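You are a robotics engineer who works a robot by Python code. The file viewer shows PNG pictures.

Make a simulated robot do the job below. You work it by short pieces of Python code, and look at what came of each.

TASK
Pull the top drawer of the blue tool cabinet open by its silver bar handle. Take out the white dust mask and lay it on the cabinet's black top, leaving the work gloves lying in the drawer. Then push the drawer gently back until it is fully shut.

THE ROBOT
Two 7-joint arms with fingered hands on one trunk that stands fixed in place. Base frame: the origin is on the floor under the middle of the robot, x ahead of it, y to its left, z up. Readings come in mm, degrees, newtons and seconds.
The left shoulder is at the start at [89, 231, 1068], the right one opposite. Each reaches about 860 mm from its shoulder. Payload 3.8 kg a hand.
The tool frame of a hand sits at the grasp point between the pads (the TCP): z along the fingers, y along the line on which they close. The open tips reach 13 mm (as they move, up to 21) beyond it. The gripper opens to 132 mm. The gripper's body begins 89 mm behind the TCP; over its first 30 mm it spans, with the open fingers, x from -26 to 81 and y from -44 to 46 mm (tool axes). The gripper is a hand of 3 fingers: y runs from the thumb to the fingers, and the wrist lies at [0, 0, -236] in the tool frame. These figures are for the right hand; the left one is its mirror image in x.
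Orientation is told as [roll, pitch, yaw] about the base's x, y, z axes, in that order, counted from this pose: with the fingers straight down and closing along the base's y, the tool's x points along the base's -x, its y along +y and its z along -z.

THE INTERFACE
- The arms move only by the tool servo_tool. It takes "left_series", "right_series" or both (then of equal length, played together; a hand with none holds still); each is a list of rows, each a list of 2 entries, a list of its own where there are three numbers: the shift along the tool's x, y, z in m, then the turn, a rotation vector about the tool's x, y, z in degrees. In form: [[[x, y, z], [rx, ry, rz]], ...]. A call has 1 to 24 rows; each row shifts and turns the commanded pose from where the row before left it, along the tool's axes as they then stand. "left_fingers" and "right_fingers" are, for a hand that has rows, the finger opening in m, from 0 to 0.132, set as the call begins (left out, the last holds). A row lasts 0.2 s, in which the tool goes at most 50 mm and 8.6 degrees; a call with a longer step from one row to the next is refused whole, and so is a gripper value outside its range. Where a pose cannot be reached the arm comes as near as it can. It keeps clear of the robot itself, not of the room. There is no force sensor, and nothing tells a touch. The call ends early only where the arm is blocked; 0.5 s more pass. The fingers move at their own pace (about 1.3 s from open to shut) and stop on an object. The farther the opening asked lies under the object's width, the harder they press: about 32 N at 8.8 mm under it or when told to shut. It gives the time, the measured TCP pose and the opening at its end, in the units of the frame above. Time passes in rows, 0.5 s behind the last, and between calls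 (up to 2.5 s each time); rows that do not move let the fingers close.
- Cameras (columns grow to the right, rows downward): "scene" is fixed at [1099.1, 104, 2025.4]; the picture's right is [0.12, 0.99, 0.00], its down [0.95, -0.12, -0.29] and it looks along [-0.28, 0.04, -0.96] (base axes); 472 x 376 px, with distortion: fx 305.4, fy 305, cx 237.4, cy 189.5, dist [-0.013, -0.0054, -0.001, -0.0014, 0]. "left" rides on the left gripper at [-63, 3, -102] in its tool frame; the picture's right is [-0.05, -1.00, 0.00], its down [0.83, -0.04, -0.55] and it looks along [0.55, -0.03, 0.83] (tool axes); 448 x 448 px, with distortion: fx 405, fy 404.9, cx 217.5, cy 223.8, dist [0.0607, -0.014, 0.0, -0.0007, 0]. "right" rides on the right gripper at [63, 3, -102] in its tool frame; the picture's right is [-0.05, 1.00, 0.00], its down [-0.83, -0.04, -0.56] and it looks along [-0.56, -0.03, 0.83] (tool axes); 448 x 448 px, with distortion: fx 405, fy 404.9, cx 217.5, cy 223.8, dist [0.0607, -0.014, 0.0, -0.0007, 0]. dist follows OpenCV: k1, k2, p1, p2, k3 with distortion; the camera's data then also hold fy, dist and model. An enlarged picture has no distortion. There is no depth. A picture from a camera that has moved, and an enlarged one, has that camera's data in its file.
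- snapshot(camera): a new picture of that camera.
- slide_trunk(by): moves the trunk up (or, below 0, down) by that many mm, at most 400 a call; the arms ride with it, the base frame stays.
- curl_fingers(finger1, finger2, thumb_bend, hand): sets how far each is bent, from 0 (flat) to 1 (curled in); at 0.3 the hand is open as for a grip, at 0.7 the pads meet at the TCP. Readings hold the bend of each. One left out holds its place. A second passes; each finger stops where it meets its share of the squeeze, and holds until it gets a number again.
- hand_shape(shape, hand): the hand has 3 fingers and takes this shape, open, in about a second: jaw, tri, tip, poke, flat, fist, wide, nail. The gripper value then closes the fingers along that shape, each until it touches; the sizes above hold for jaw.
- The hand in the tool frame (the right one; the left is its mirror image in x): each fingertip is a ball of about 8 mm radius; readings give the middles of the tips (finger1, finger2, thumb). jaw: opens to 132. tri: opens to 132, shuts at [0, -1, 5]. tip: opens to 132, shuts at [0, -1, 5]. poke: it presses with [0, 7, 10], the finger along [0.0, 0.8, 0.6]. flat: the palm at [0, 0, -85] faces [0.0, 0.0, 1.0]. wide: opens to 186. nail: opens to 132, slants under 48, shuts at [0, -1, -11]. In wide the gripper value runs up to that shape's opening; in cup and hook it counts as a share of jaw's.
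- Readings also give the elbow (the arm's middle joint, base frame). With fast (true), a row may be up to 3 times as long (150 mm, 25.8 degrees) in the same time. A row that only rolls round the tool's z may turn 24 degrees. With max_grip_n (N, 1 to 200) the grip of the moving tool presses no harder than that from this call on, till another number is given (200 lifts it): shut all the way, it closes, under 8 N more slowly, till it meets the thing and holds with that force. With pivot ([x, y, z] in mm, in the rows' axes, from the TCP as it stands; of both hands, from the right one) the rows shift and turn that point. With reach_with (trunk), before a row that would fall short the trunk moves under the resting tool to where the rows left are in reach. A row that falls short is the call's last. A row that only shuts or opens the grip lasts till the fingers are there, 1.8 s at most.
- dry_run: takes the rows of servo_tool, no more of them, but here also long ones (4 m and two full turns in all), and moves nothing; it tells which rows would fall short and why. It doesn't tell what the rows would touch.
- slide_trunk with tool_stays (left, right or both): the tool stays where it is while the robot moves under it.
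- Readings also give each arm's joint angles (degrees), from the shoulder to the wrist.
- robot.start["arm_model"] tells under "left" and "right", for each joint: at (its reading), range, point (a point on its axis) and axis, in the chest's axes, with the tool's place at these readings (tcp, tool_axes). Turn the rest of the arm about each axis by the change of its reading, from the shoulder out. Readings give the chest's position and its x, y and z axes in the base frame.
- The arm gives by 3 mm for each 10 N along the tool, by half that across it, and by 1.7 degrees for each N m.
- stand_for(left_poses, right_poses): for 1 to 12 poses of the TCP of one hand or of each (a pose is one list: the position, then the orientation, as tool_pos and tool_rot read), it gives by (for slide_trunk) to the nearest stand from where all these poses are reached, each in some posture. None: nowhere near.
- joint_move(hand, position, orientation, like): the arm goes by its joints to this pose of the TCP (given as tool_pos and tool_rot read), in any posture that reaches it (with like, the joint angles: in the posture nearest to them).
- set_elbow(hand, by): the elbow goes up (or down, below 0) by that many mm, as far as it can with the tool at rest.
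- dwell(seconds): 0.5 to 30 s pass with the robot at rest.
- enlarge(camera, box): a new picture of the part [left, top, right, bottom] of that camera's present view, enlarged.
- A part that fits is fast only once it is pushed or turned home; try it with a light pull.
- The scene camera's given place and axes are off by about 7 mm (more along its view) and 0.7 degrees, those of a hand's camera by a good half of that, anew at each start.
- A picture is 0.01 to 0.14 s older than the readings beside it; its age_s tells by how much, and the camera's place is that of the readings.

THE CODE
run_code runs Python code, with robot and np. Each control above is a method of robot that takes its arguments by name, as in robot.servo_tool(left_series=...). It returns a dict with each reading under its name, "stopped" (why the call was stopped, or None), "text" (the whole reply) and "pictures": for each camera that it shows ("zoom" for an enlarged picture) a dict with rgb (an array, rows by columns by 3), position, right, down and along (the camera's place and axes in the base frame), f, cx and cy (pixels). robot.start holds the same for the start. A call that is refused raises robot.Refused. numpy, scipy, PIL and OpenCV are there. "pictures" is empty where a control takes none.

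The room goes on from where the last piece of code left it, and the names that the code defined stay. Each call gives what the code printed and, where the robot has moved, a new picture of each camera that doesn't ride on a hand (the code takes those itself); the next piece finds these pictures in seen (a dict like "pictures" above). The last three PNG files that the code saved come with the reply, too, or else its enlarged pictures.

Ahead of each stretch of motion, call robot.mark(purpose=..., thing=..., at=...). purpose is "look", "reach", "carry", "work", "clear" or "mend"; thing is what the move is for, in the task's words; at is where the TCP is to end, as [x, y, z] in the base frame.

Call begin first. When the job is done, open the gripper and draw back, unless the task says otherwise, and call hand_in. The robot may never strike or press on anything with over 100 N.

Request:
begin()

```text
The code runs in /workdir/runs/start0.
clock: 0.0
left_tool_pos: [369.7, 237.9, 1142.6]
left_tool_rot: [0.0, 0.0, 0.0]
left_width: 131.8
left_shape: jaw
left_bend: [0.3, 0.3, 0.3]
left_fingertips: [[-11.4, 73.8, 4.9], [12.4, 73.7, 5.3], [0.2, -75.7, 3.4]]
left_joint angles: [157.7, 85.3, -79.3, 106.8, -47.8, 115.2, -24.9]
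left_elbow: [238.1, 464.6, 1235.8]
right_tool_pos: [430.5, -85.5, 1111.7]
right_tool_rot: [-0.1, -0.1, -0.1]
right_width: 131.9
right_shape: jaw
right_bend: [0.3, 0.3, 0.3]
right_fingertips: [[12.1, 74.3, 5.5], [-12.2, 73.9, 4.9], [0.3, -75.3, 3.6]]
right_joint angles: [139.2, 55.5, -59.5, 94.2, 119.0, -115.2, -9.7]
right_elbow: [358.2, -338.2, 1207.5]
trunk travel left (down, up): [-350.0, 132.0]
chest position: [46.7, 0.5, 1049.3]
chest axes: [[0.874, 0.0, -0.4859], [0.0, 1.0, 0.0], [0.4859, 0.0, 0.874]]
at 0 s; pictures: scene
```

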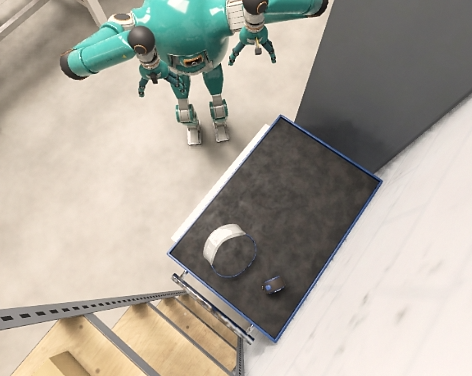

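```python
import numpy as np
from PIL import Image
print(robot.start.keys())
for k,v in robot.start.items():
    if k not in('pictures','text'): print(k, v)
s=robot.start['pictures']['scene']
print({k:v for k,v in s.items() if k!='rgb'})
def save(p,name,scale=1):
    im=Image.fromarray(np.asarray(p['rgb']).astype(np.uint8))
    if scale!=1: im=im.resize((int(im.width*scale),int(im.height*scale)),Image.LANCZOS)
    im.save(name)
z=robot.enlarge(camera='scene',box=[150,100,400,360])
print(z['text'])
save(z['pictures']['zoom'],'z.png')
L=robot.snapshot(camera='left'); R=robot.snapshot(camera='right')
save(L['pictures']['left'],'l.png',2); save(R['pictures']['right'],'r.png',2)
```

```text
dict_keys(['stopped', 'text', 'clock', 'left_tool_pos', 'left_tool_rot', 'left_width', 'left_shape', 'left_bend', 'left_fingertips', 'left_joint angles', 'left_elbow', 'right_tool_pos', 'right_tool_rot', 'right_width', 'right_shape', 'right_bend', 'right_fingertips', 'right_joint angles', 'right_elbow', 'trunk travel left (down, up)', 'chest position', 'chest axes', 'pictures', 'arm_model'])
stopped None
clock 0.0
left_tool_pos [369.7, 237.9, 1142.6]
left_tool_rot [0.0, 0.0, 0.0]
left_width 131.8
left_shape jaw
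left_bend [0.3, 0.3, 0.3]
left_fingertips [[-11.4, 73.8, 4.9], [12.4, 73.7, 5.3], [0.2, -75.7, 3.4]]
left_joint angles [157.7, 85.3, -79.3, 106.8, -47.8, 115.2, -24.9]
left_elbow [238.1, 464.6, 1235.8]
right_tool_pos [430.5, -85.5, 1111.7]
right_tool_rot [-0.1, -0.1, -0.1]
right_width 131.9
right_shape jaw
right_bend [0.3, 0.3, 0.3]
right_fingertips [[12.1, 74.3, 5.5], [-12.2, 73.9, 4.9], [0.3, -75.3, 3.6]]
right_joint angles [139.2, 55.5, -59.5, 94.2, 119.0, -115.2, -9.7]
right_elbow [358.2, -338.2, 1207.5]
trunk travel left (down, up) [-350.0, 132.0]
chest position [46.7, 0.5, 1049.3]
chest axes [[0.874, 0.0, -0.4859], [0.0, 1.0, 0.0], [0.4859, 0.0, 0.874]]
arm_model {'left': {'at': [157.68, 85.31, -79.3, 106.78, -47.79, 115.16, -24.94], 'range': [[-66.0, 170.0], [-23.0, 147.0], [-147.0, 147.0], [2.0, 144.0], [-164.0, 164.0], [-115.0, 115.0], [-172.0, 172.0]], 'point': [[20.0, 173.9, 0.0], [27.7, 231.3, 37.5], [41.4, 307.2, 95.9], [78.5, 465.9, 254.7], [96.1, 404.8, 331.5], [121.6, 238.8, 444.5], [148.4, 238.7, 396.4]], 'axis': [[0.0, -0.9553, -0.2955], [-0.9251, -0.1122, 0.3628], [-0.1415, -0.7847, -0.6036], [0.9744, -0.0029, -0.2247], [-0.1262, 0.8201, -0.5582], [0.7923, 0.4219, 0.4407], [-0.4866, 0.0013, 0.8736]], 'slides': [False, False, False, False, False, False, False], 'tcp': [236.6, 238.5, 238.0], 'tool_axes': [[-0.8736, -0.0003, -0.4866], [0.0004, 1.0, -0.0013], [0.4866, -0.0013, -0.8736]]}, 'right': {'at': [139.16, 55.49, -59.48, 94.22, 118.99, -115.16, -9.71], 'range': [[-66.0, 170.0], [-23.0, 147.0], [-147.0, 147.0], [2.0, 144.0], [-164.0, 164.0], [-115.0, 115.0], [-172.0, 172.0]], 'point': [[20.0, -173.9, 0.0], [33.3, -232.3, 34.2], [83.0, -272.6, 106.8], [197.7, -341.1, 291.0], [205.9, -266.6, 356.8], [191.2, -86.2, 447.2], [217.9, -86.1, 399.2]], 'axis':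 [[0.0, -0.9553, 0.2955], [0.7566, -0.1932, -0.6247], [0.5132, -0.4167, 0.7504], [-0.8576, -0.2846, 0.4284], [-0.0727, 0.8917, 0.4468], [0.861, -0.17, 0.4793], [0.4865, 0.0006, -0.8737]], 'slides': [False, False, False, False, False, False, False], 'tcp': [306.2, -86.0, 240.7], 'tool_axes': [[-0.8737, 0.0014, -0.4865], [0.0009, 1.0, 0.0012], [0.4865, 0.0006, -0.8737]]}}
{'position': array([1099.1,  104. , 2025.4]), 'right': array([0.1226, 0.9925, 0.    ]), 'down': array([ 0.951 , -0.1174, -0.286 ]), 'along': array([-0.2838,  0.0351, -0.9582]), 'f': 305.4, 'cx': 237.4, 'cy': 189.5, 'fy': 305.0, 'dist': array([-0.013 , -0.0054, -0.001 , -0.0014,  0.    ]), 'model': 'radial', 'age_s': 0.106}
1.43 times; it has an f, cx and cy of its own
at 0 s; pictures: z.png, l.png, r.png
```

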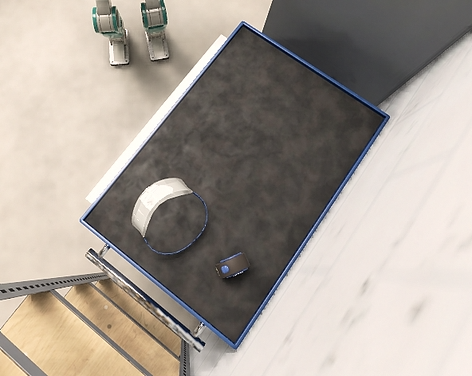

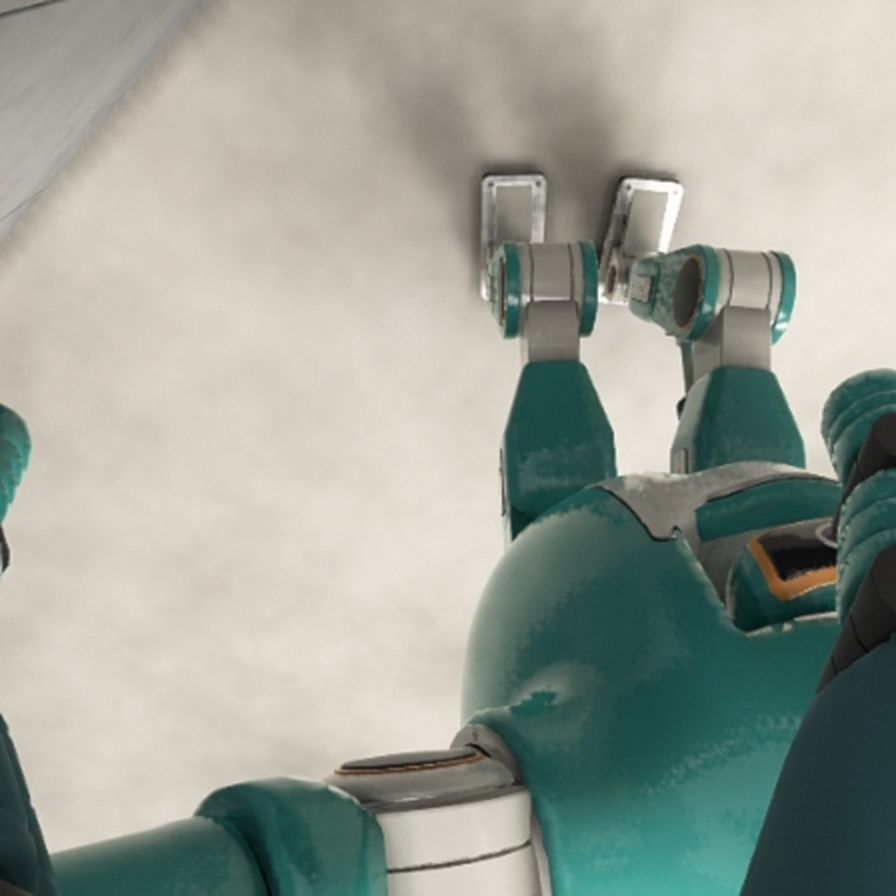

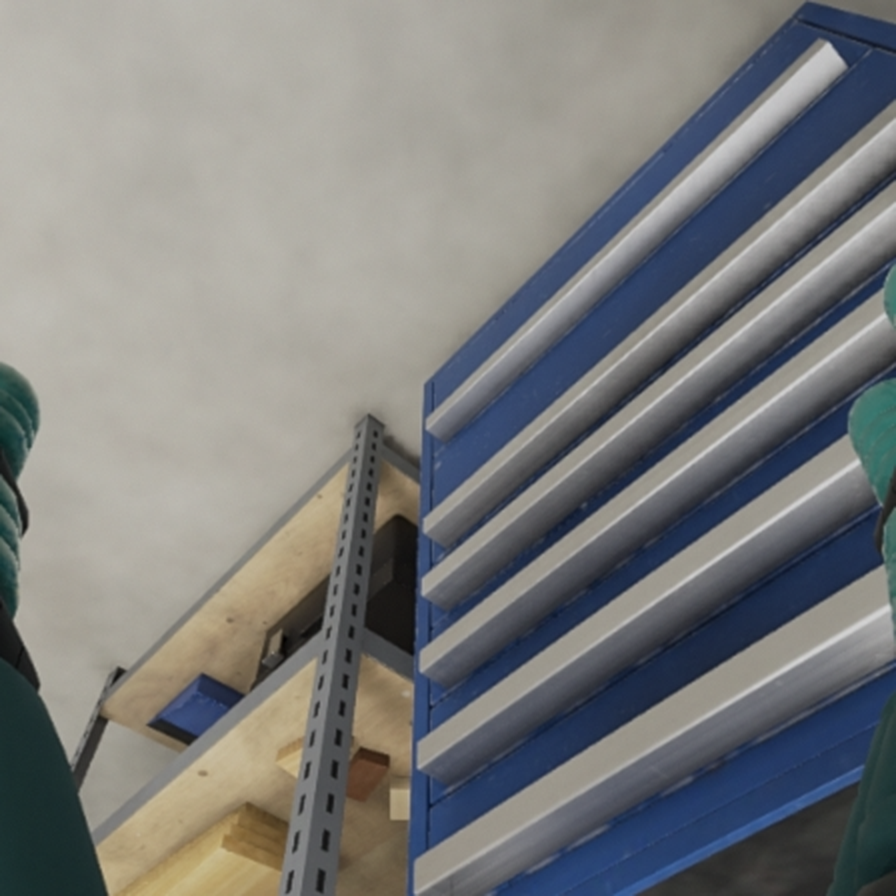

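```python
import cv2
def ray(p,u,v):
    f=p['f']; fy=p.get('fy',f)
    K=np.array([[f,0,p['cx']],[0,fy,p['cy']],[0,0,1.]])
    d=p.get('dist',None)
    if d is not None:
        xy=cv2.undistortPoints(np.array([[[u,v]]],float),K,np.array(d,float))[0,0]
    else: xy=np.array([(u-p['cx'])/f,(v-p['cy'])/fy])
    r=np.array(p['right'])*xy[0]+np.array(p['down'])*xy[1]+np.array(p['along'])
    return np.array(p['position'],float), r/np.linalg.norm(r)
def onz(p,u,v,z):
    o,r=ray(p,u,v); return o+r*(z-o[2])/r[2]
def proj(p,X):
    X=np.atleast_2d(np.array(X,float))-np.array(p['position'])
    c=np.stack([X@np.array(p['right']),X@np.array(p['down']),X@np.array(p['along'])],1)
    f=p['f']; fy=p.get('fy',f)
    K=np.array([[f,0,p['cx']],[0,fy,p['cy']],[0,0,1.]])
    d=p.get('dist',None)
    if d is None: d=np.zeros(5)
    uv,_=cv2.projectPoints(c,np.zeros(3),np.zeros(3),K,np.array(d,float))
    return uv[:,0]
def tri(*obs):
    A=np.zeros((3,3));b=np.zeros(3);rs=[]
    for p,u,v in obs:
        o,r=ray(p,u,v);M=np.eye(3)-np.outer(r,r);A+=M;b+=M@o;rs.append((o,M))
    X=np.linalg.solve(A,b)
    return X,[np.linalg.norm(M@(X-o)) for o,M in rs]
S0=s; R0=R['pictures']['right']
print({k:v for k,v in R0.items() if k!='rgb'})
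z1=robot.enlarge(camera='scene',box=[155,210,275,330])['pictures']['zoom']
z2=robot.enlarge(camera='scene',box=[215,100,335,220])['pictures']['zoom']
z3=robot.enlarge(camera='right',box=[190,240,448,448])['pictures']['zoom']
for i,zz in enumerate([z1,z2,z3]):
    print({k:v for k,v in zz.items() if k!='rgb'}, zz['rgb'].shape)
    save(zz,f'z{i}.png',2)
```

```text
{'position': array([ 367.9,  -83.4, 1212.8]), 'right': array([0.0524, 0.9986, 0.0028]), 'down': array([ 0.8304, -0.0451,  0.5553]), 'along': array([ 0.5547, -0.0268, -0.8317]), 'f': 405.0, 'cx': 217.5, 'cy': 223.8, 'fy': 404.9, 'dist': array([ 0.0607, -0.014 ,  0.    , -0.0007,  0.    ]), 'model': 'radial', 'age_s': 0.089}
{'position': array([1099.1,  104. , 2025.4]), 'right': array([0.1226, 0.9925, 0.    ]), 'down': array([ 0.951 , -0.1174, -0.286 ]), 'along': array([-0.2838,  0.0351, -0.9582]), 'f': 950.9, 'cx': 305.6, 'cy': -64.1, 'age_s': 0.106} (376, 472, 3)
{'position': array([1099.1,  104. , 2025.4]), 'right': array([0.1226, 0.9925, 0.    ]), 'down': array([ 0.951 , -0.1174, -0.286 ]), 'along': array([-0.2838,  0.0351, -0.9582]), 'f': 953.6, 'cx': 117.9, 'cy': 280.4, 'age_s': 0.106} (376, 472, 3)
{'position': array([ 367.9,  -83.4, 1212.8]), 'right': array([0.0524, 0.9986, 0.0028]), 'down': array([ 0.8304, -0.0451,  0.5553]), 'along': array([ 0.5547, -0.0268, -0.8317]), 'f': 713.8, 'cx': 48.3, 'cy': 44.5, 'age_s': 0.089} (448, 448, 3)
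at 0 s; pictures: z0.png, z1.png, z2.png
```

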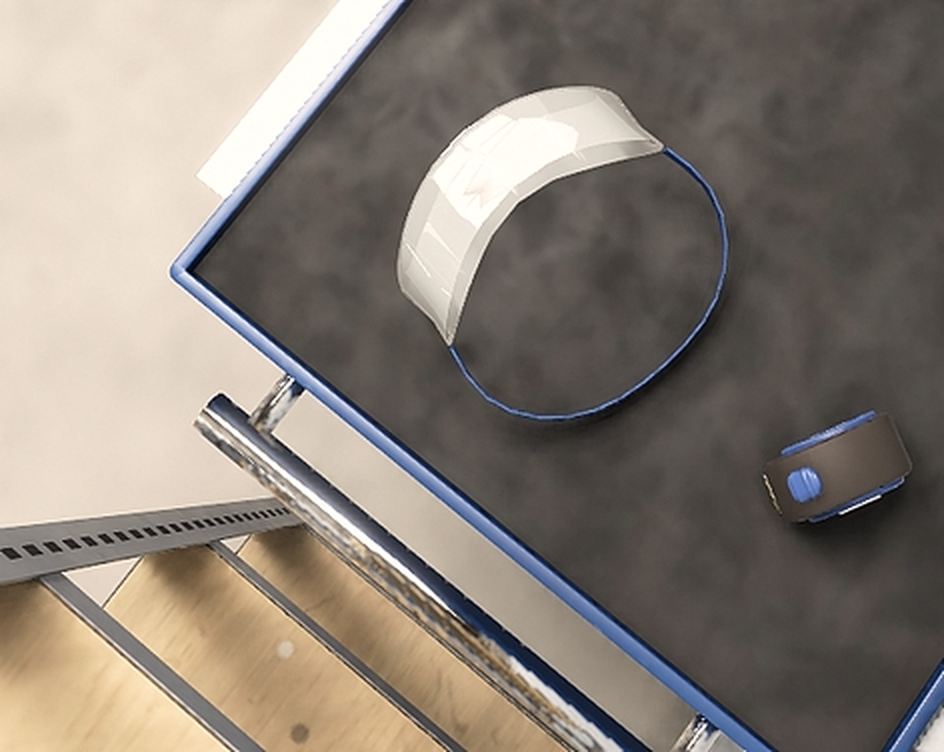

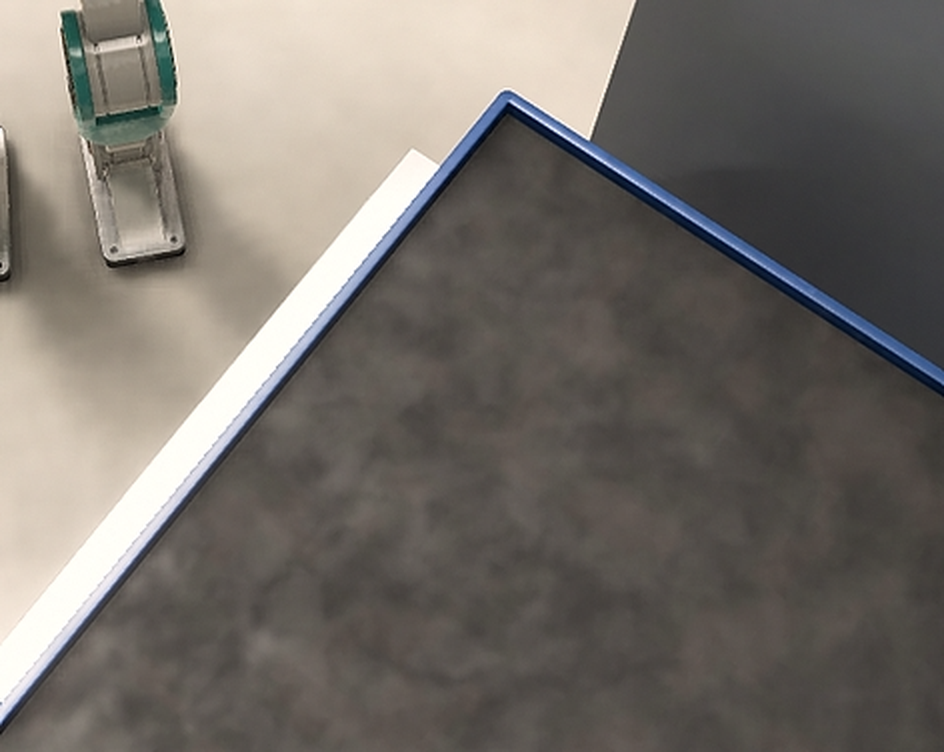

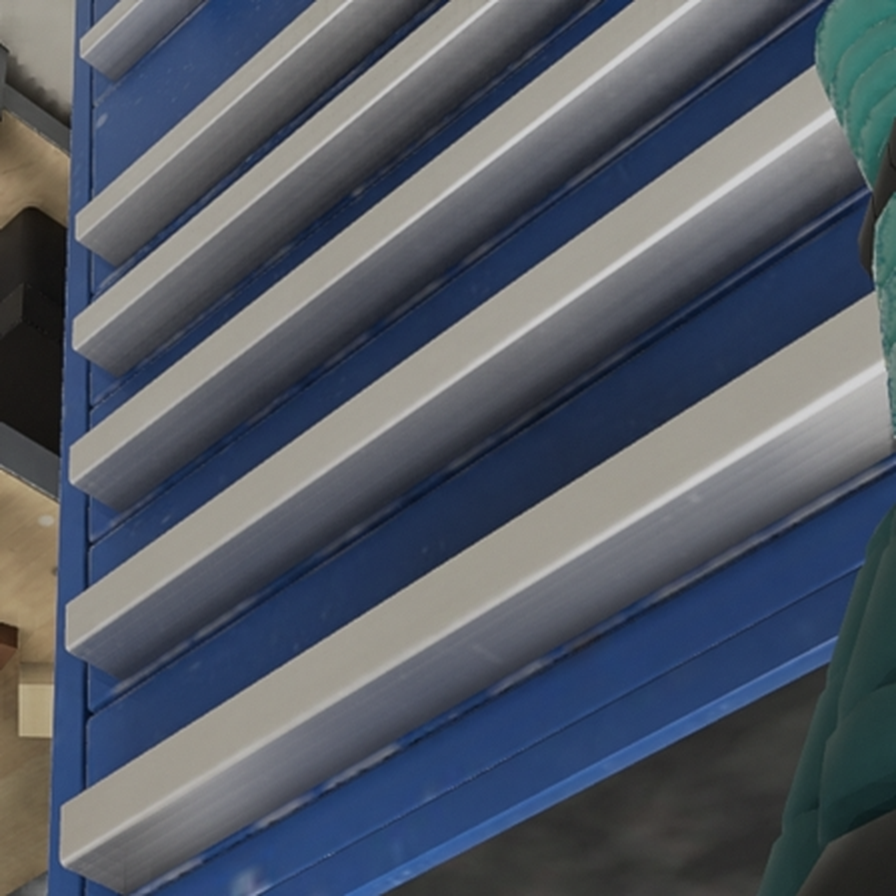

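```python
X,e=tri((z1,197/2,177/2),(z3,62/2,864/2)); print('handle far top front',X,e)
# rim corners at various z
for zz in (880,920,960,1000):
    A=onz(z1,172/2,271/2,zz);B=onz(z2,506/2,91/2,zz)
    C=onz(S0,382.5,181,zz);D=onz(S0,275,343,zz)
    h1=onz(z1,197/2,177/2,zz-50);h2=onz(z2,412/2,149/2,zz-50)
    print(zz,A.round(),B.round(),C.round(),D.round(),np.linalg.norm(A-B).round(),np.linalg.norm(C-B).round(),h1.round(),h2.round(), np.degrees(np.arctan2(*(B-A)[[1,0]])))
    # rim in right cam
    print('   right:',onz(z3,380/2,890/2,zz).round(),onz(z3,836/2,657/2,zz).round())
# floor corners
print(onz(R0,805/2,2/2,60),onz(R0,425/2,382/2,60),onz(R0,805/2,2/2,120),onz(R0,425/2,382/2,120))
```

```text
handle far top front [ 924.91904912 -120.9809896   917.74983082] [np.float64(4.38036002820063), np.float64(4.380360028200668)]
880 [ 973. -142.  880.] [453. 368. 880.] [796. 722. 880.] [1320.  207.  880.] 728.0 492.0 [ 911. -134.  830.] [462. 307. 830.] 135.52167578738766
   right: [1028.   10.  880.] [866. 175. 880.]
920 [ 977. -133.  920.] [476. 359. 920.] [806. 700. 920.] [1312.  203.  920.] 703.0 475.0 [ 917. -126.  870.] [483. 300. 870.] 135.52167578738766
   right: [949.  -1. 920.] [806. 144. 920.]
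960 [ 981. -125.  960.] [498. 350. 960.] [817. 678. 960.] [1305.  200.  960.] 677.0 458.0 [ 924. -118.  910.] [505. 293. 910.] 135.52167578738766
   right: [870. -12. 960.] [746. 113. 960.]
1000 [ 986. -116. 1000.] [ 521.  340. 1000.] [ 828.  657. 1000.] [1297.  196. 1000.] 652.0 441.0 [ 930. -110.  950.] [526. 287. 950.] 135.52167578738766
   right: [ 790.  -24. 1000.] [ 686.   82. 1000.]
[503.29102602 368.6701724   60.        ] [1008.0266668  -130.03616542   60.        ] [496.24430364 345.14119049 120.        ] [ 974.7098729  -127.60888408  120.        ]
at 0 s; pictures: none, as the robot has not moved
```

```python
za=robot.enlarge(camera='right',box=[195,368,275,448])['pictures']['zoom']
zb=robot.enlarge(camera='right',box=[368,0,448,80])['pictures']['zoom']
zc=robot.enlarge(camera='right',box=[195,180,315,300])['pictures']['zoom']
for i,zz in enumerate([za,zb,zc]):
    save(zz,f'z{i}.png',2)
```

```text
at 0 s; pictures: z0.png, z1.png, z2.png
```

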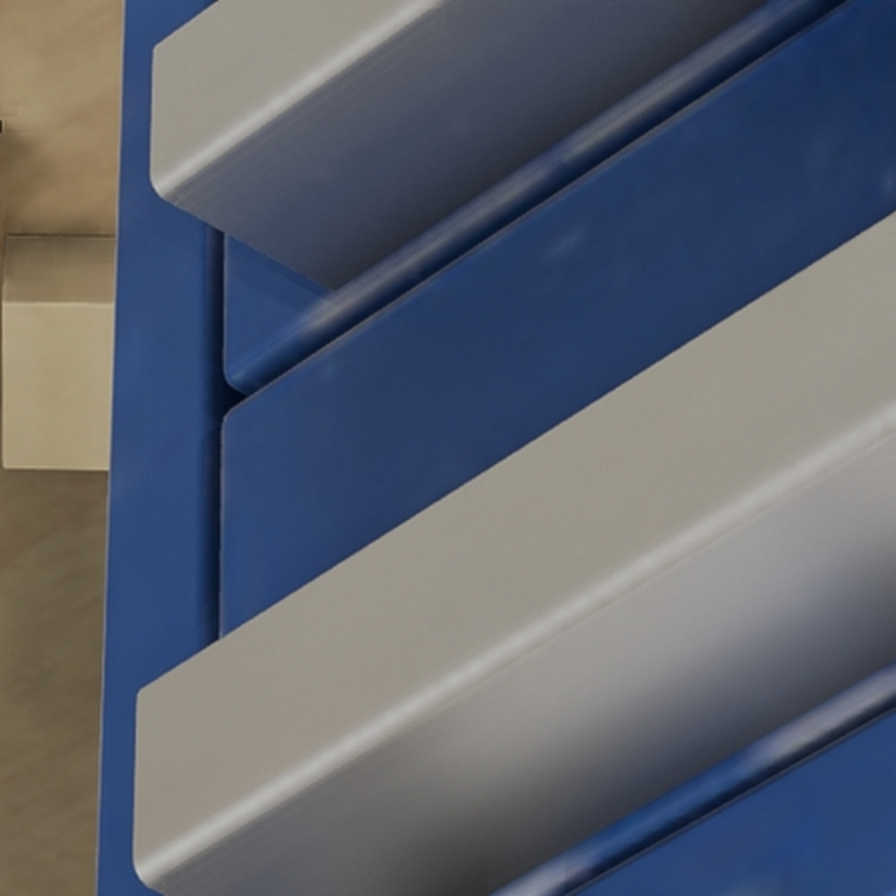

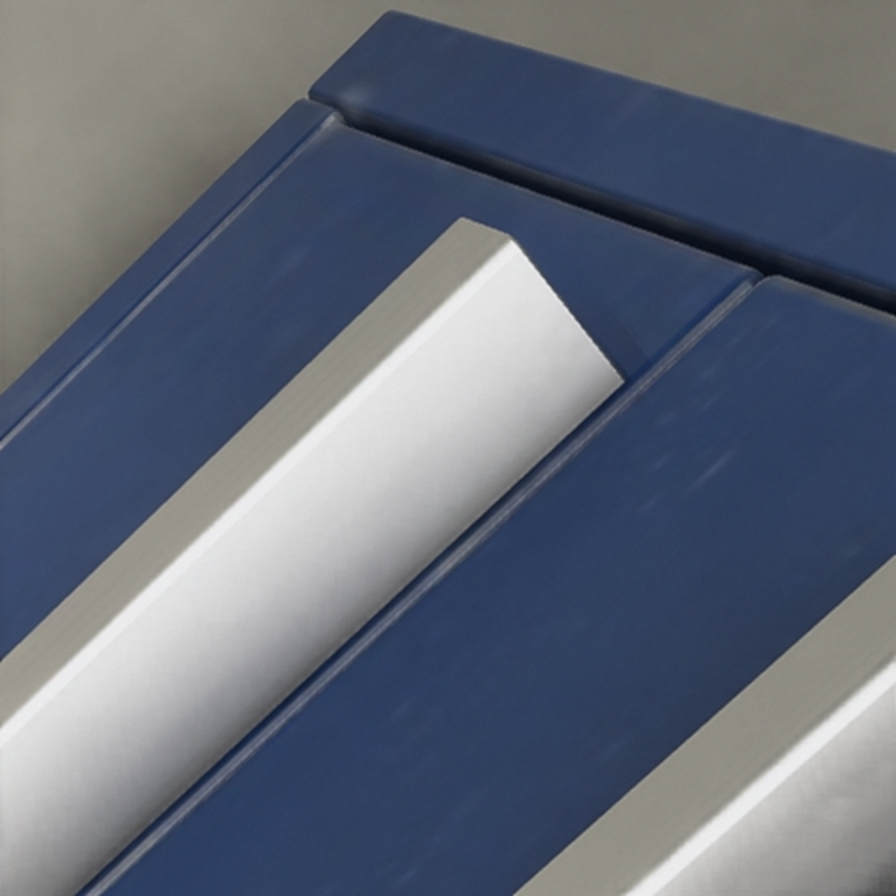

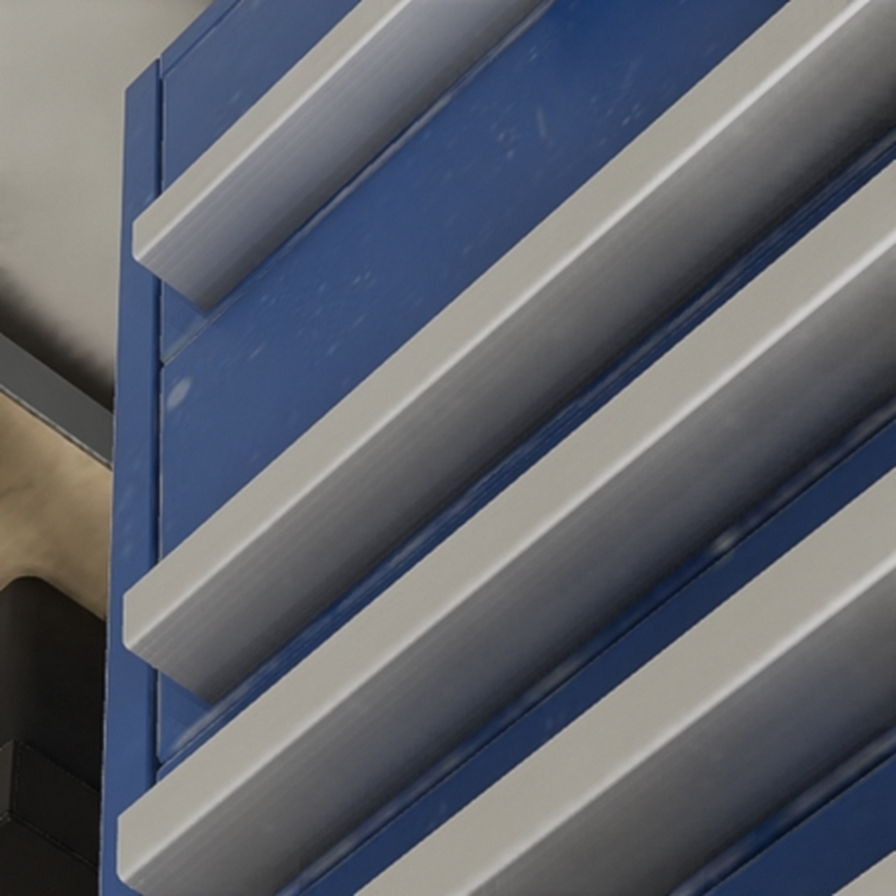

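```python
ang=np.radians(135.5)
T=np.array([np.cos(ang),np.sin(ang),0]); N=np.array([-np.sin(ang),np.cos(ang),0]); Z=np.array([0,0,1.])
print(T,N)
O=np.array([924.,-119,0])
def cab(X): X=np.array(X)-O; return np.array([X@T,X@N,X[2]])
def onplane(p,u,v,P,n):
    o,r=ray(p,u,v); return o+r*((P-o)@n)/(r@n)
for nm,(p,u,v) in dict(top_ft=(za,138,880),top_fb=(za,138,690),s_ft=(za,153,195),s_fb=(za,154,47),s_rt=(za,333,288),top_rt=(z3,128,893),
     third_ft=(z3,70,482),third_rt=(z3,119,513),third_fb=(z3,70,450),f4=(zc,118,880),f5=(zc,124,645),f5r=(zc,213,703),f6=(zc,133,258),f6r=(zc,208,311)).items():
    print(nm,cab(onplane(p,u/2,v/2,O,T)).round(1))
# front plane n=0
for nm,(p,u,v) in dict(b_ft=(zb,512,236),b_fb=(zb,463,217),t1=(z3,880,365),t1b=(z3,874,293),t2=(z3,832,108),t2b=(z3,815,66)).items():
    print(nm,cab(onplane(p,u/2,v/2,O,N)).round(1))
for nn in (-35,-40,-45):
  print(nn)
  for nm,(p,u,v) in dict(b_rt=(zb,624,380),gap=(za,232,398),gapTop=(z3,890,462),corner=(zb,392,10),corner2=(zc,126,90),rim=(z3,836,640),rim2=(z3,836,657),line=(z3,860,570)).items():
    print('  ',nm,cab(onplane(p,u/2,v/2,O+N*nn,N)).round(1))
print(cab(onz(z1,172/2,271/2,963)),cab(onz(z2,506/2,91/2,963)),cab(onz(z2,412/2,149/2,917)),cab(onz(z1,197/2,177/2,917)))
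```

```text
[-0.71325045  0.70090926  0.        ] [-0.70090926 -0.71325045  0.        ]
top_ft [ -0.    8.5 922.5]
top_fb [ -0.    9.1 899.3]
s_ft [  0.    8.  829.4]
s_fb [  0.    8.3 805.8]
s_rt [  0.  -25.1 828.9]
top_rt [ -0.  -26.1 921.6]
third_ft [  0.    7.2 734.6]
third_rt [ -0.  -25.3 735.8]
third_fb [ -0.    7.5 714.2]
f4 [  0.    6.6 641.7]
f5 [  0.    5.7 546.7]
f5r [ -0.  -28.3 545.7]
f6 [ -0.    4.2 340.1]
f6r [ -0.  -30.2 338.5]
b_ft [585.7  -0.  331.2]
b_fb [585.8  -0.  309.2]
t1 [351.2  -0.  915.9]
t1b [360.8  -0.  893.2]
t2 [382.7  -0.  819.7]
t2b [386.5  -0.  798.3]
-35
   b_rt [585.8 -35.  329.8]
   gap [-32.5 -35.  825.7]
   gapTop [331.7 -35.  918.5]
   corner [634.6 -35.  111.1]
   corner2 [-51.8 -35.  107.6]
   rim [293.1 -35.  959.2]
   rim2 [290.9 -35.  963.6]
   line [308.6 -35.  944. ]
-40
   b_rt [587.9 -40.  318.7]
   gap [-38.2 -40.  820.9]
   gapTop [330.6 -40.  914.8]
   corner [637.3 -40.   97.3]
   corner2 [-57.7 -40.   93.7]
   rim [291.5 -40.  956. ]
   rim2 [289.3 -40.  960.4]
   line [307.2 -40.  940.6]
-45
   b_rt [589.9 -45.  307.7]
   gap [-43.9 -45.  816.1]
   gapTop [329.5 -45.  911.1]
   corner [640.  -45.   83.5]
   corner2 [-63.7 -45.   79.9]
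   rim [289.9 -45.  952.8]
   rim2 [287.6 -45.  957.3]
   line [305.8 -45.  937.2]
[-44.84656722 -36.72597356 963.        ] [630.43148382 -36.4705065  963.        ] [584.64102801  -1.87092966 917.        ] [  1.0557111   -2.23541585 917.        ]
at 0 s; pictures: none, as the robot has not moved
```

```python
from scipy.spatial.transform import Rotation as Rot, Slerp
RZ=np.diag([-1.,1,-1])
def rpy2R(a): return Rot.from_euler('xyz',a,degrees=True).as_matrix()@RZ
def R2rpy(Rm): return Rot.from_matrix(Rm@RZ.T).as_euler('xyz',degrees=True)
def W(t,n,z): return O+T*t+N*n+Z*z
def pose(st,h): return np.array(st[h+'_tool_pos'],float), rpy2R(st[h+'_tool_rot'])
def rows_from(poses):
    out=[]
    for (p0,Ra),(p1,Rb) in zip(poses[:-1],poses[1:]):
        out.append([list(map(float,Ra.T@(p1-p0)/1000)),list(map(float,Rot.from_matrix(Ra.T@Rb).as_rotvec(degrees=True)))])
    return out
def ease(n,ramp=0.25):
    # trapezoid speed profile, n rows
    u=(np.arange(n)+.5)/n
    v=np.minimum(1,np.minimum(u,1-u)/ramp+0.15)
    return np.r_[0,np.cumsum(v)/v.sum()]
def bez(P,s):
    P=[np.array(p,float) for p in P]
    while len(P)>1: P=[a*(1-s)+b*s for a,b in zip(P[:-1],P[1:])]
    return P[0]
def path(P,Ra,Rb,n,rs=(0,1),ramp=0.25):
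    ss=np.linspace(0,1,400); pts=np.array([bez(P,s) for s in ss])
    L=np.r_[0,np.cumsum(np.linalg.norm(np.diff(pts,axis=0),axis=1))]
    sl=Slerp([0,1],Rot.from_matrix([Ra,Rb])); out=[]
    for e in ease(n,ramp):
        s=np.interp(e*L[-1],L,ss) if L[-1]>1e-6 else e
        out.append((bez(P,s),sl(float(np.clip((e-rs[0])/(rs[1]-rs[0]),0,1))).as_matrix()))
    return out
def chk(rows):
    print(len(rows),'rows; max step',round(max(np.linalg.norm(r[0]) for r in rows)*1000,1),'mm',round(max(np.linalg.norm(r[1]) for r in rows),1),'deg')
def show(st,hs=('left','right')):
    print('stopped:',st['stopped'],'clock',st.get('clock'))
    for h in hs:
        print(h,st[h+'_tool_pos'],cab(st[h+'_tool_pos']).round(1),st[h+'_tool_rot'],'w',st[h+'_width'],'q',st[h+'_joint angles'],'elbow',st[h+'_elbow'])
        print('   tips',st[h+'_fingertips'],st[h+'_bend'])
    print('chest',st.get('chest position'))
st=robot.start
RA=np.stack([T,Z,-N],1); print(np.linalg.det(RA),R2rpy(RA))
p0,Rr=pose(st,'right')
way=[(p0,Rr),(W(293,70,908),RA),(W(293,-10,908),RA),(W(293,100,908),RA),(W(293,200,908),RA),(W(293,300,908),RA),(W(293,350,908),RA)]
d=robot.dry_run(right_series=rows_from(way)); print(d['text'])
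print(robot.stand_for(right_poses=[list(p)+list(R2rpy(Rm)) for p,Rm in way[1:]])['text'])
print('shelf post',onz(R0,370/2,415/2,0))
```

```text
1.0 [ 90.    0.  -44.5]
every row is in reach
right fingertips at the last pose, as now bent (base frame): [[465.0, -152.0, 981.0], [482.0, -168.0, 981.0], [473.0, -160.0, 832.0]]
by: -100.0
shelf post [1102.01005848 -232.56263026    0.        ]
at 0 s; pictures: scene
```

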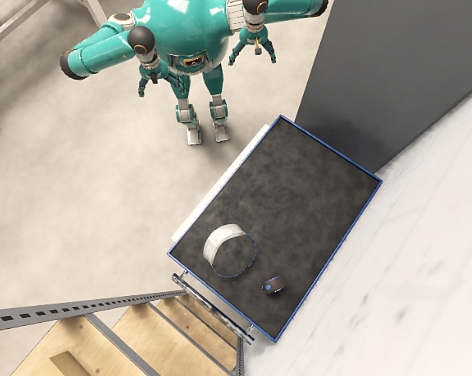

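```python
from scipy.optimize import least_squares
AM=robot.start['arm_model']
def fk(h,q,cp,ca):
    m=AM[h]; Rm=np.eye(3); t=np.zeros(3); pts=[]
    for i in range(7):
        a=np.array(m['axis'][i]); pt=np.array(m['point'][i])
        pts.append(Rm@pt+t)
        Ri=Rot.from_rotvec(a/np.linalg.norm(a)*np.radians(q[i]-m['at'][i])).as_matrix()
        t=Rm@(pt-Ri@pt)+t; Rm=Rm@Ri
    C=np.array(ca).T; cp=np.array(cp)
    return cp+C@(Rm@np.array(m['tcp'])+t), C@Rm@np.array(m['tool_axes']).T, [cp+C@p for p in pts]
def ik(h,p,Rm,q0,cp,ca,wq=0.02):
    rg=np.array(AM[h]['range']); q0=np.clip(q0,rg[:,0]+.01,rg[:,1]-.01)
    def f(q):
        pp,RR,_=fk(h,q,cp,ca)
        return np.r_[pp-p,Rot.from_matrix(RR.T@Rm).as_rotvec(degrees=True)*4,(q-q0)*wq]
    r=least_squares(f,q0,bounds=(rg[:,0],rg[:,1]))
    return r.x,np.linalg.norm(r.fun[:6])
cp,ca=st['chest position'],st['chest axes']
print(fk('right',st['right_joint angles'],cp,ca)[0])
pre=W(293,70,908)
P1=path([p0,W(330,260,960),W(293,170,908),pre],Rr,RA,18,rs=(0,0.9))
r1=rows_from(P1); chk(r1)
print(robot.dry_run(right_series=r1)['text'])
q=np.array(st['right_joint angles'])
for p,Rm in P1[1:]+[(W(293,n,908),RA) for n in (30,-10,50,100,150,200,250,300,350)]:
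    q,e=ik('right',p,Rm,q,cp,ca); pts=fk('right',q,cp,ca)[2]
    print(cab(p).round(),q.round(),round(e,1),'elbow',pts[3].round(),'wrist',pts[5].round())
```

```text
[ 431.2568344   -85.6899002  1111.11371906]
18 rows; max step 24.2 mm 7.4 deg
every row is in reach
right fingertips at the last pose, as now bent (base frame): [[661.0, 48.0, 981.0], [679.0, 32.0, 981.0], [669.0, 40.0, 832.0]]
[ 374.  320. 1106.] [ 138.   57.  -59.   96.  118. -113.   -9.] 0.0 elbow [ 360. -347. 1204.] wrist [ 430.  -92. 1342.]
[ 371.  315. 1096.] [ 136.   59.  -58.   98.  117. -110.   -8.] 0.0 elbow [ 359. -360. 1195.] wrist [ 430. -103. 1331.]
[ 366.  308. 1081.] [ 133.   62.  -57.  102.  115. -104.   -7.] 0.0 elbow [ 356. -378. 1182.] wrist [ 430. -120. 1314.]
[ 360.  299. 1062.] [128.  65. -56. 107. 112. -96.  -6.] 0.0 elbow [ 350. -400. 1164.] wrist [ 429. -140. 1288.]
[ 353.  287. 1041.] [123.  69. -54. 112. 109. -87.  -5.] 0.0 elbow [ 341. -423. 1145.] wrist [ 429. -160. 1258.]
[ 346.  275. 1022.] [117.  73. -53. 116. 104. -78.  -3.] 0.0 elbow [ 331. -442. 1127.] wrist [ 428. -177. 1226.]
[ 339.  261. 1003.] [111.  75. -53. 119.  99. -68.  -1.] 0.0 elbow [ 321. -458. 1109.] wrist [ 429. -192. 1192.]
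[331. 246. 986.] [105.  77. -53. 122.  93. -58.   2.] 0.0 elbow [ 313. -470. 1091.] wrist [ 430. -202. 1156.]
[324. 230. 969.] [ 99.  77. -53. 123.  85. -49.   6.] 0.0 elbow [ 307. -477. 1072.] wrist [ 433. -209. 1119.]
[318. 212. 954.] [ 93.  76. -53. 123.  75. -41.  11.] 0.0 elbow [ 306. -479. 1049.] wrist [ 436. -212. 1081.]
[311. 193. 941.] [ 86.  72. -50. 122.  63. -35.  18.] 0.0 elbow [ 307. -476. 1015.] wrist [ 442. -210. 1043.]
[306. 172. 930.] [ 78.  66. -46. 120.  50. -31.  24.] 0.0 elbow [ 308. -465.  971.] wrist [ 448. -204. 1007.]
[301. 150. 921.] [ 71.  58. -41. 116.  39. -28.  27.] 0.0 elbow [ 305. -445.  920.] wrist [ 456. -192.  971.]
[297. 127. 914.] [ 66.  49. -36. 112.  30. -25.  28.] 0.0 elbow [ 299. -415.  872.] wrist [ 465. -175.  938.]
[295. 105. 910.] [ 63.  40. -33. 106.  23. -21.  27.] 0.0 elbow [ 291. -380.  834.] wrist [ 475. -156.  910.]
[293.  88. 909.] [ 65.  38. -34. 103.  23. -20.  27.] 0.0 elbow [ 301. -367.  836.] wrist [ 487. -145.  909.]
[293.  76. 908.] [ 66.  37. -34. 100.  23. -19.  26.] 0.0 elbow [ 308. -359.  838.] wrist [ 496. -137.  908.]
[293.  70. 908.] [ 67.  36. -35.  99.  23. -19.  26.] 0.0 elbow [ 312. -354.  839.] wrist [ 500. -132.  908.]
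[293.  30. 908.] [ 73.  32. -37.  90.  24. -17.  25.] 0.0 elbow [ 334. -323.  849.] wrist [ 528. -104.  908.]
[293. -10. 908.] [ 78.  28. -40.  80.  24. -13.  25.] 0.0 elbow [ 354. -291.  865.] wrist [556. -75. 908.]
[293.  50. 908.] [ 70.  34. -36.  95.  23. -18.  26.] 0.0 elbow [ 323. -339.  844.] wrist [ 514. -118.  908.]
[293. 100. 908.] [ 63.  40. -33. 105.  23. -20.  27.] 0.0 elbow [ 294. -377.  835.] wrist [ 479. -154.  908.]
[293. 150. 908.] [ 56.  45. -30. 114.  24. -21.  28.] 0.0 elbow [ 262. -414.  832.] wrist [ 444. -189.  908.]
[293. 200. 908.] [ 48.  51. -26. 122.  24. -20.  29.] 0.0 elbow [ 225. -449.  837.] wrist [ 409. -225.  908.]
[293. 250. 908.] [ 39.  57. -20. 128.  25. -17.  30.] 0.0 elbow [ 183. -483.  850.] wrist [ 374. -261.  908.]
[293. 300. 908.] [ 28.  63. -13. 133.  27. -12.  31.] 0.0 elbow [ 136. -513.  871.] wrist [ 339. -296.  908.]
[293. 350. 908.] [ 15.  68.  -4. 137.  28.  -5.  32.] 0.0 elbow [  86. -536.  903.] wrist [ 304. -332.  908.]
at 0 s; pictures: scene
```

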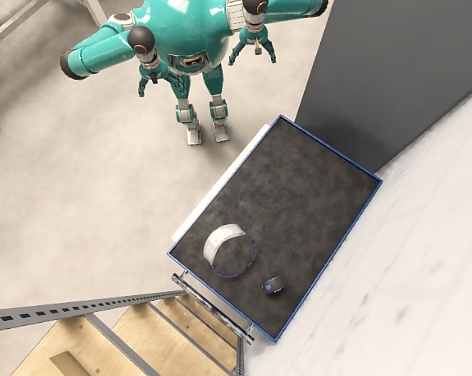

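```python
robot.mark(purpose='reach',thing="top drawer's silver bar handle",at=[float(x) for x in W(293,-10,908)])
st=robot.servo_tool(right_series=r1,right_fingers=0.058)
show(st)
R1=robot.snapshot(camera='right')['pictures']['right']; save(R1,'r.png',2)
print({k:v for k,v in R1.items() if k!='rgb'})
```

```text
stopped: None clock 4.0
left [369.7, 238.0, 1142.6] [ 645.6  133.9 1142.6] [0.0, -0.1, 0.0] w 131.8 q [157.6, 85.3, -79.3, 106.9, -47.8, 115.1, -25.0] elbow [238.1, 464.6, 1235.8]
   tips [[-11.4, 73.8, 4.9], [12.4, 73.7, 5.3], [0.2, -75.7, 3.4]] [0.3, 0.3, 0.3]
right [667.7, 36.9, 907.7] [292.1  68.4 907.7] [90.1, 0.1, -44.2] w 57.8 q [68.9, 38.5, -38.1, 98.5, 17.8, -17.1, 34.3] elbow [317.8, -360.6, 850.5]
   tips [[12.3, 37.2, 5.0], [-11.5, 37.3, 5.6], [-0.4, -38.1, 4.3]] [0.52, 0.52, 0.52]
chest [46.9, 0.3, 1050.1]
{'position': array([550.6,   6.7, 909.9]), 'right': array([ 0.0354, -0.0398,  0.9986]), 'down': array([ 0.208 , -0.977 , -0.0463]), 'along': array([ 0.9775,  0.2094, -0.0264]), 'f': 405.0, 'cx': 217.5, 'cy': 223.8, 'fy': 404.9, 'dist': array([ 0.0607, -0.014 ,  0.    , -0.0007,  0.    ]), 'model': 'radial', 'age_s': 0.114}
at 4 s; pictures: scene, r.png
```

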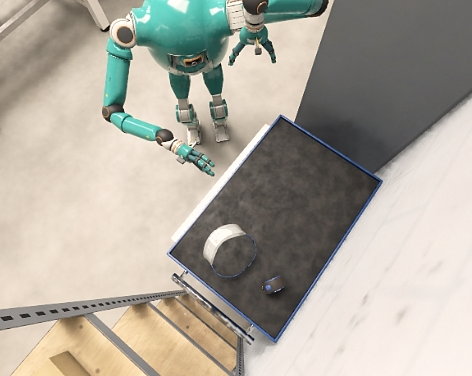

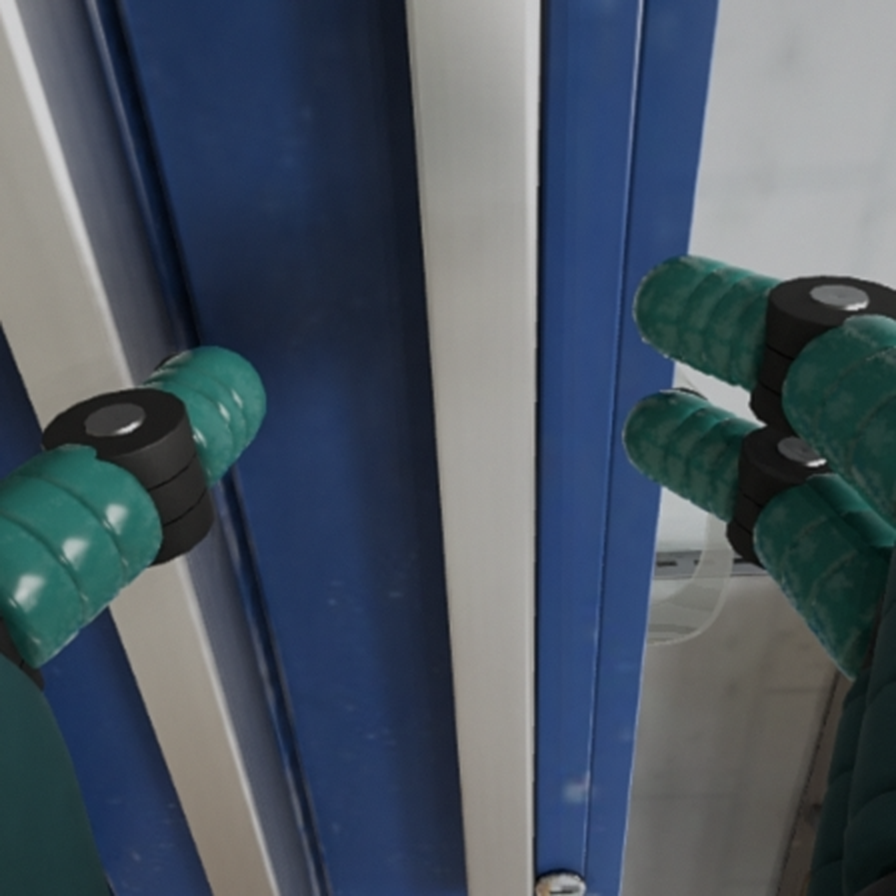

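```python
img=R1['rgb'].astype(float)
def edges_row(v):
    row=img[v]; m=(row[:,0]/(row[:,2]+1))  # silver ~1, blue ~.35
    r=row[:,0]
    seg=np.where(m[190:290]>0.75)[0]+190
    return seg.min()-0.5,seg.max()+0.5
E=[(v,)+edges_row(v) for v in (5,50,100,150,200,250,300,350,400,430)]
print(E)
for nn in (0,5,10):
    print(nn,[ (round(cab(onplane(R1,a,v,O+N*nn,N))[0]),round(cab(onplane(R1,a,v,O+N*nn,N))[2],1),round(cab(onplane(R1,b,v,O+N*nn,N))[2],1)) for v,a,b in E])
# lower front edge of top handle in first view
for (u,v) in [(874,293),(61,808)]:
    print([cab(onplane(z3,u/2,v/2,O+N*nn,N)).round(1) for nn in (-5,0,5,10)])
# second handle's bottom edge, both views
for nn in (-5,0,5,10):
    print(nn,cab(onplane(R1,0/2,322/2,O+N*nn,N)).round(1),cab(onplane(R1,200/2,850/2,O+N*nn,N)).round(1),cab(onplane(z3,815/2,66/2,O+N*nn,N)).round(1))
for nn in (-25,-30,-35,-40):
    print('rim',nn,cab(onplane(R1,718/2,2/2,O+N*nn,N)).round(1),cab(onplane(R1,625/2,890/2,O+N*nn,N)).round(1),cab(onplane(z3,836/2,660/2,O+N*nn,N)).round(1))
print('tips',proj(R1,[pose(st,'right')[0]+pose(st,'right')[1]@np.array(t) for t in st['right_fingertips']])*2)
```

```text
[(5, np.float64(201.5), np.float64(271.5)), (50, np.float64(204.5), np.float64(270.5)), (100, np.float64(208.5), np.float64(269.5)), (150, np.float64(212.5), np.float64(268.5)), (200, np.float64(215.5), np.float64(268.5)), (250, np.float64(218.5), np.float64(267.5)), (300, np.float64(222.5), np.float64(267.5)), (350, np.float64(225.5), np.float64(267.5)), (400, np.float64(229.5), np.float64(266.5)), (430, np.float64(231.5), np.float64(266.5))]
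0 [(338, np.float64(903.7), np.float64(929.7)), (323, np.float64(903.7), np.float64(929.7)), (304, np.float64(904.0), np.float64(929.7)), (281, np.float64(904.3), np.float64(929.7)), (255, np.float64(904.2), np.float64(930.1)), (224, np.float64(904.1), np.float64(930.1)), (188, np.float64(904.5), np.float64(930.6)), (145, np.float64(904.4), np.float64(931.1)), (92, np.float64(905.0), np.float64(931.0)), (55, np.float64(905.1), np.float64(931.4))]
5 [(339, np.float64(903.9), np.float64(929.1)), (324, np.float64(903.9), np.float64(929.1)), (305, np.float64(904.2), np.float64(929.1)), (283, np.float64(904.5), np.float64(929.1)), (258, np.float64(904.4), np.float64(929.6)), (228, np.float64(904.3), np.float64(929.5)), (193, np.float64(904.7), np.float64(930.0)), (151, np.float64(904.6), np.float64(930.5)), (100, np.float64(905.2), np.float64(930.4)), (64, np.float64(905.3), np.float64(930.7))]
10 [(339, np.float64(904.1), np.float64(928.5)), (325, np.float64(904.1), np.float64(928.5)), (307, np.float64(904.3), np.float64(928.5)), (285, np.float64(904.7), np.float64(928.5)), (261, np.float64(904.6), np.float64(929.0)), (232, np.float64(904.4), np.float64(928.9)), (198, np.float64(904.9), np.float64(929.4)), (157, np.float64(904.8), np.float64(929.9)), (107, np.float64(905.3), np.float64(929.8)), (72, np.float64(905.4), np.float64(930.1))]
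[array([360. ,  -5. , 888.8]), array([360.8,  -0. , 893.2]), array([361.7,   5. , 897.6]), array([362.5,  10. , 902. ])]
[array([-16.8,  -5. , 888. ]), array([-10.8,   0. , 892.4]), array([ -4.9,   5. , 896.8]), array([  1. ,  10. , 901.2])]
-5 [278.4  -5.  804.8] [ 60.1  -5.  805.8] [386.1  -5.  792.6]
0 [280.5   0.  807.8] [ 68.4   0.  808.7] [386.5  -0.  798.3]
5 [282.7   5.  810.8] [ 76.7   5.  811.6] [387.   5. 804.]
10 [284.8  10.  813.7] [ 85.   10.  814.6] [387.5  10.  809.7]
rim -25 [333.5 -25.  969.2] [-15.2 -25.  975.4] [293.8 -25.  970.6]
rim -30 [333.  -30.  970.7] [-24.6 -30.  977.1] [292.2 -30.  967.4]
rim -35 [332.4 -35.  972.2] [-34.  -35.  978.7] [290.5 -35.  964.3]
rim -40 [331.9 -40.  973.7] [-43.4 -40.  980.4] [288.9 -40.  961.2]
tips [[694.29730016 310.69488464]
 [674.83044665 446.07386052]
 [193.19614443 412.39939203]]
at 4 s; pictures: none, as the robot has not moved
```

```python
zs=robot.enlarge(camera='scene',box=[180,145,260,209])['pictures']['zoom']
from PIL import ImageDraw
def draw(p,pts,name,scale=2,lines=()):
    im=Image.fromarray(p['rgb'].astype(np.uint8)); im=im.resize((int(im.width*scale),int(im.height*scale)),Image.LANCZOS); d=ImageDraw.Draw(im)
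    if len(pts):
      for u,v in (proj(p,pts)+.5)*scale:
        d.ellipse([u-3,v-3,u+3,v+3],outline=(255,0,0))
    for ln in lines:
        ln=np.array(ln,float); pp=np.concatenate([np.linspace(a,b,12) for a,b in zip(ln[:-1],ln[1:])])
        d.line([tuple(x) for x in (proj(p,pp)+.5)*scale],fill=(255,0,0))
    im.save(name)
pR,RR=pose(st,'right')
tips=[pR+RR@np.array(t) for t in st['right_fingertips']]
draw(zs,tips,'z0.png',2,[[W(100,0,929),W(500,0,929)],[W(100,10,929),W(500,10,929)]])
print((proj(zs,tips)+.5)*2)
```

```text
[[341.79760904 214.94066128]
 [296.89166471 271.06508845]
 [337.24172487 322.53249636]]
at 4 s; pictures: z0.png
```

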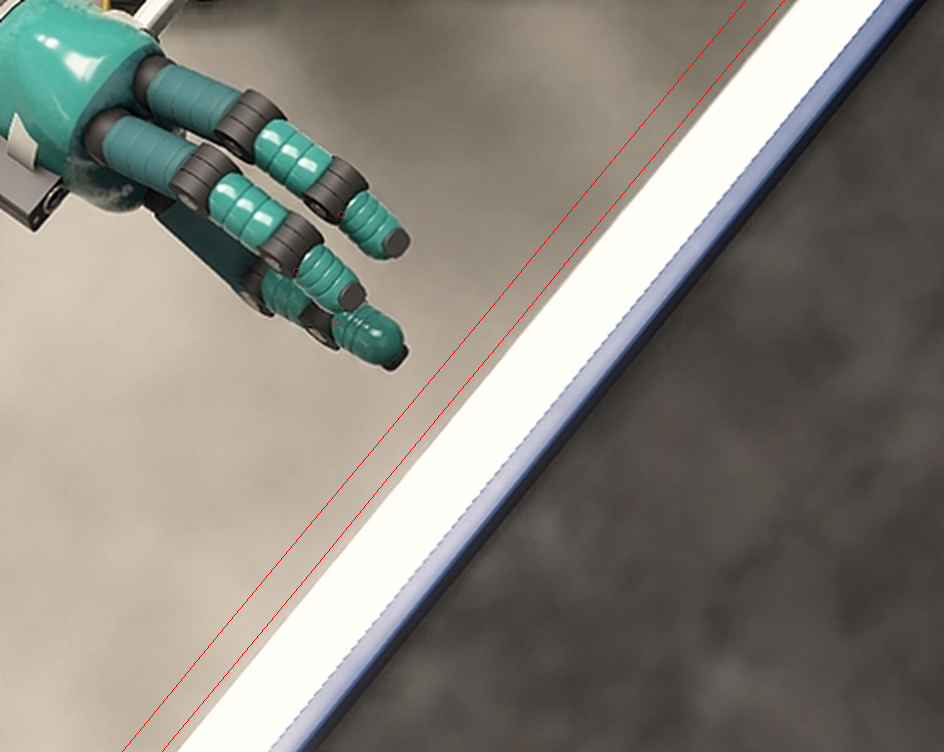

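```python
zl=robot.enlarge(camera='scene',box=[215,12,295,76])['pictures']['zoom']
pL,RL=pose(st,'left')
tipsL=[pL+RL@np.array(t) for t in st['left_fingertips']]
draw(zl,tipsL,'z0.png',2); print((proj(zl,tipsL)+.5)*2)
zd=robot.enlarge(camera='scene',box=[235,295,315,359])['pictures']['zoom']; save(zd,'z1.png',2)
ze=robot.enlarge(camera='scene',box=[330,150,410,214])['pictures']['zoom']; save(ze,'z2.png',2)
```

```text
[[660.21160581 559.39197748]
 [647.55310231 494.93014242]
 [159.57605915 574.98443742]]
at 4 s; pictures: z0.png, z1.png, z2.png
```

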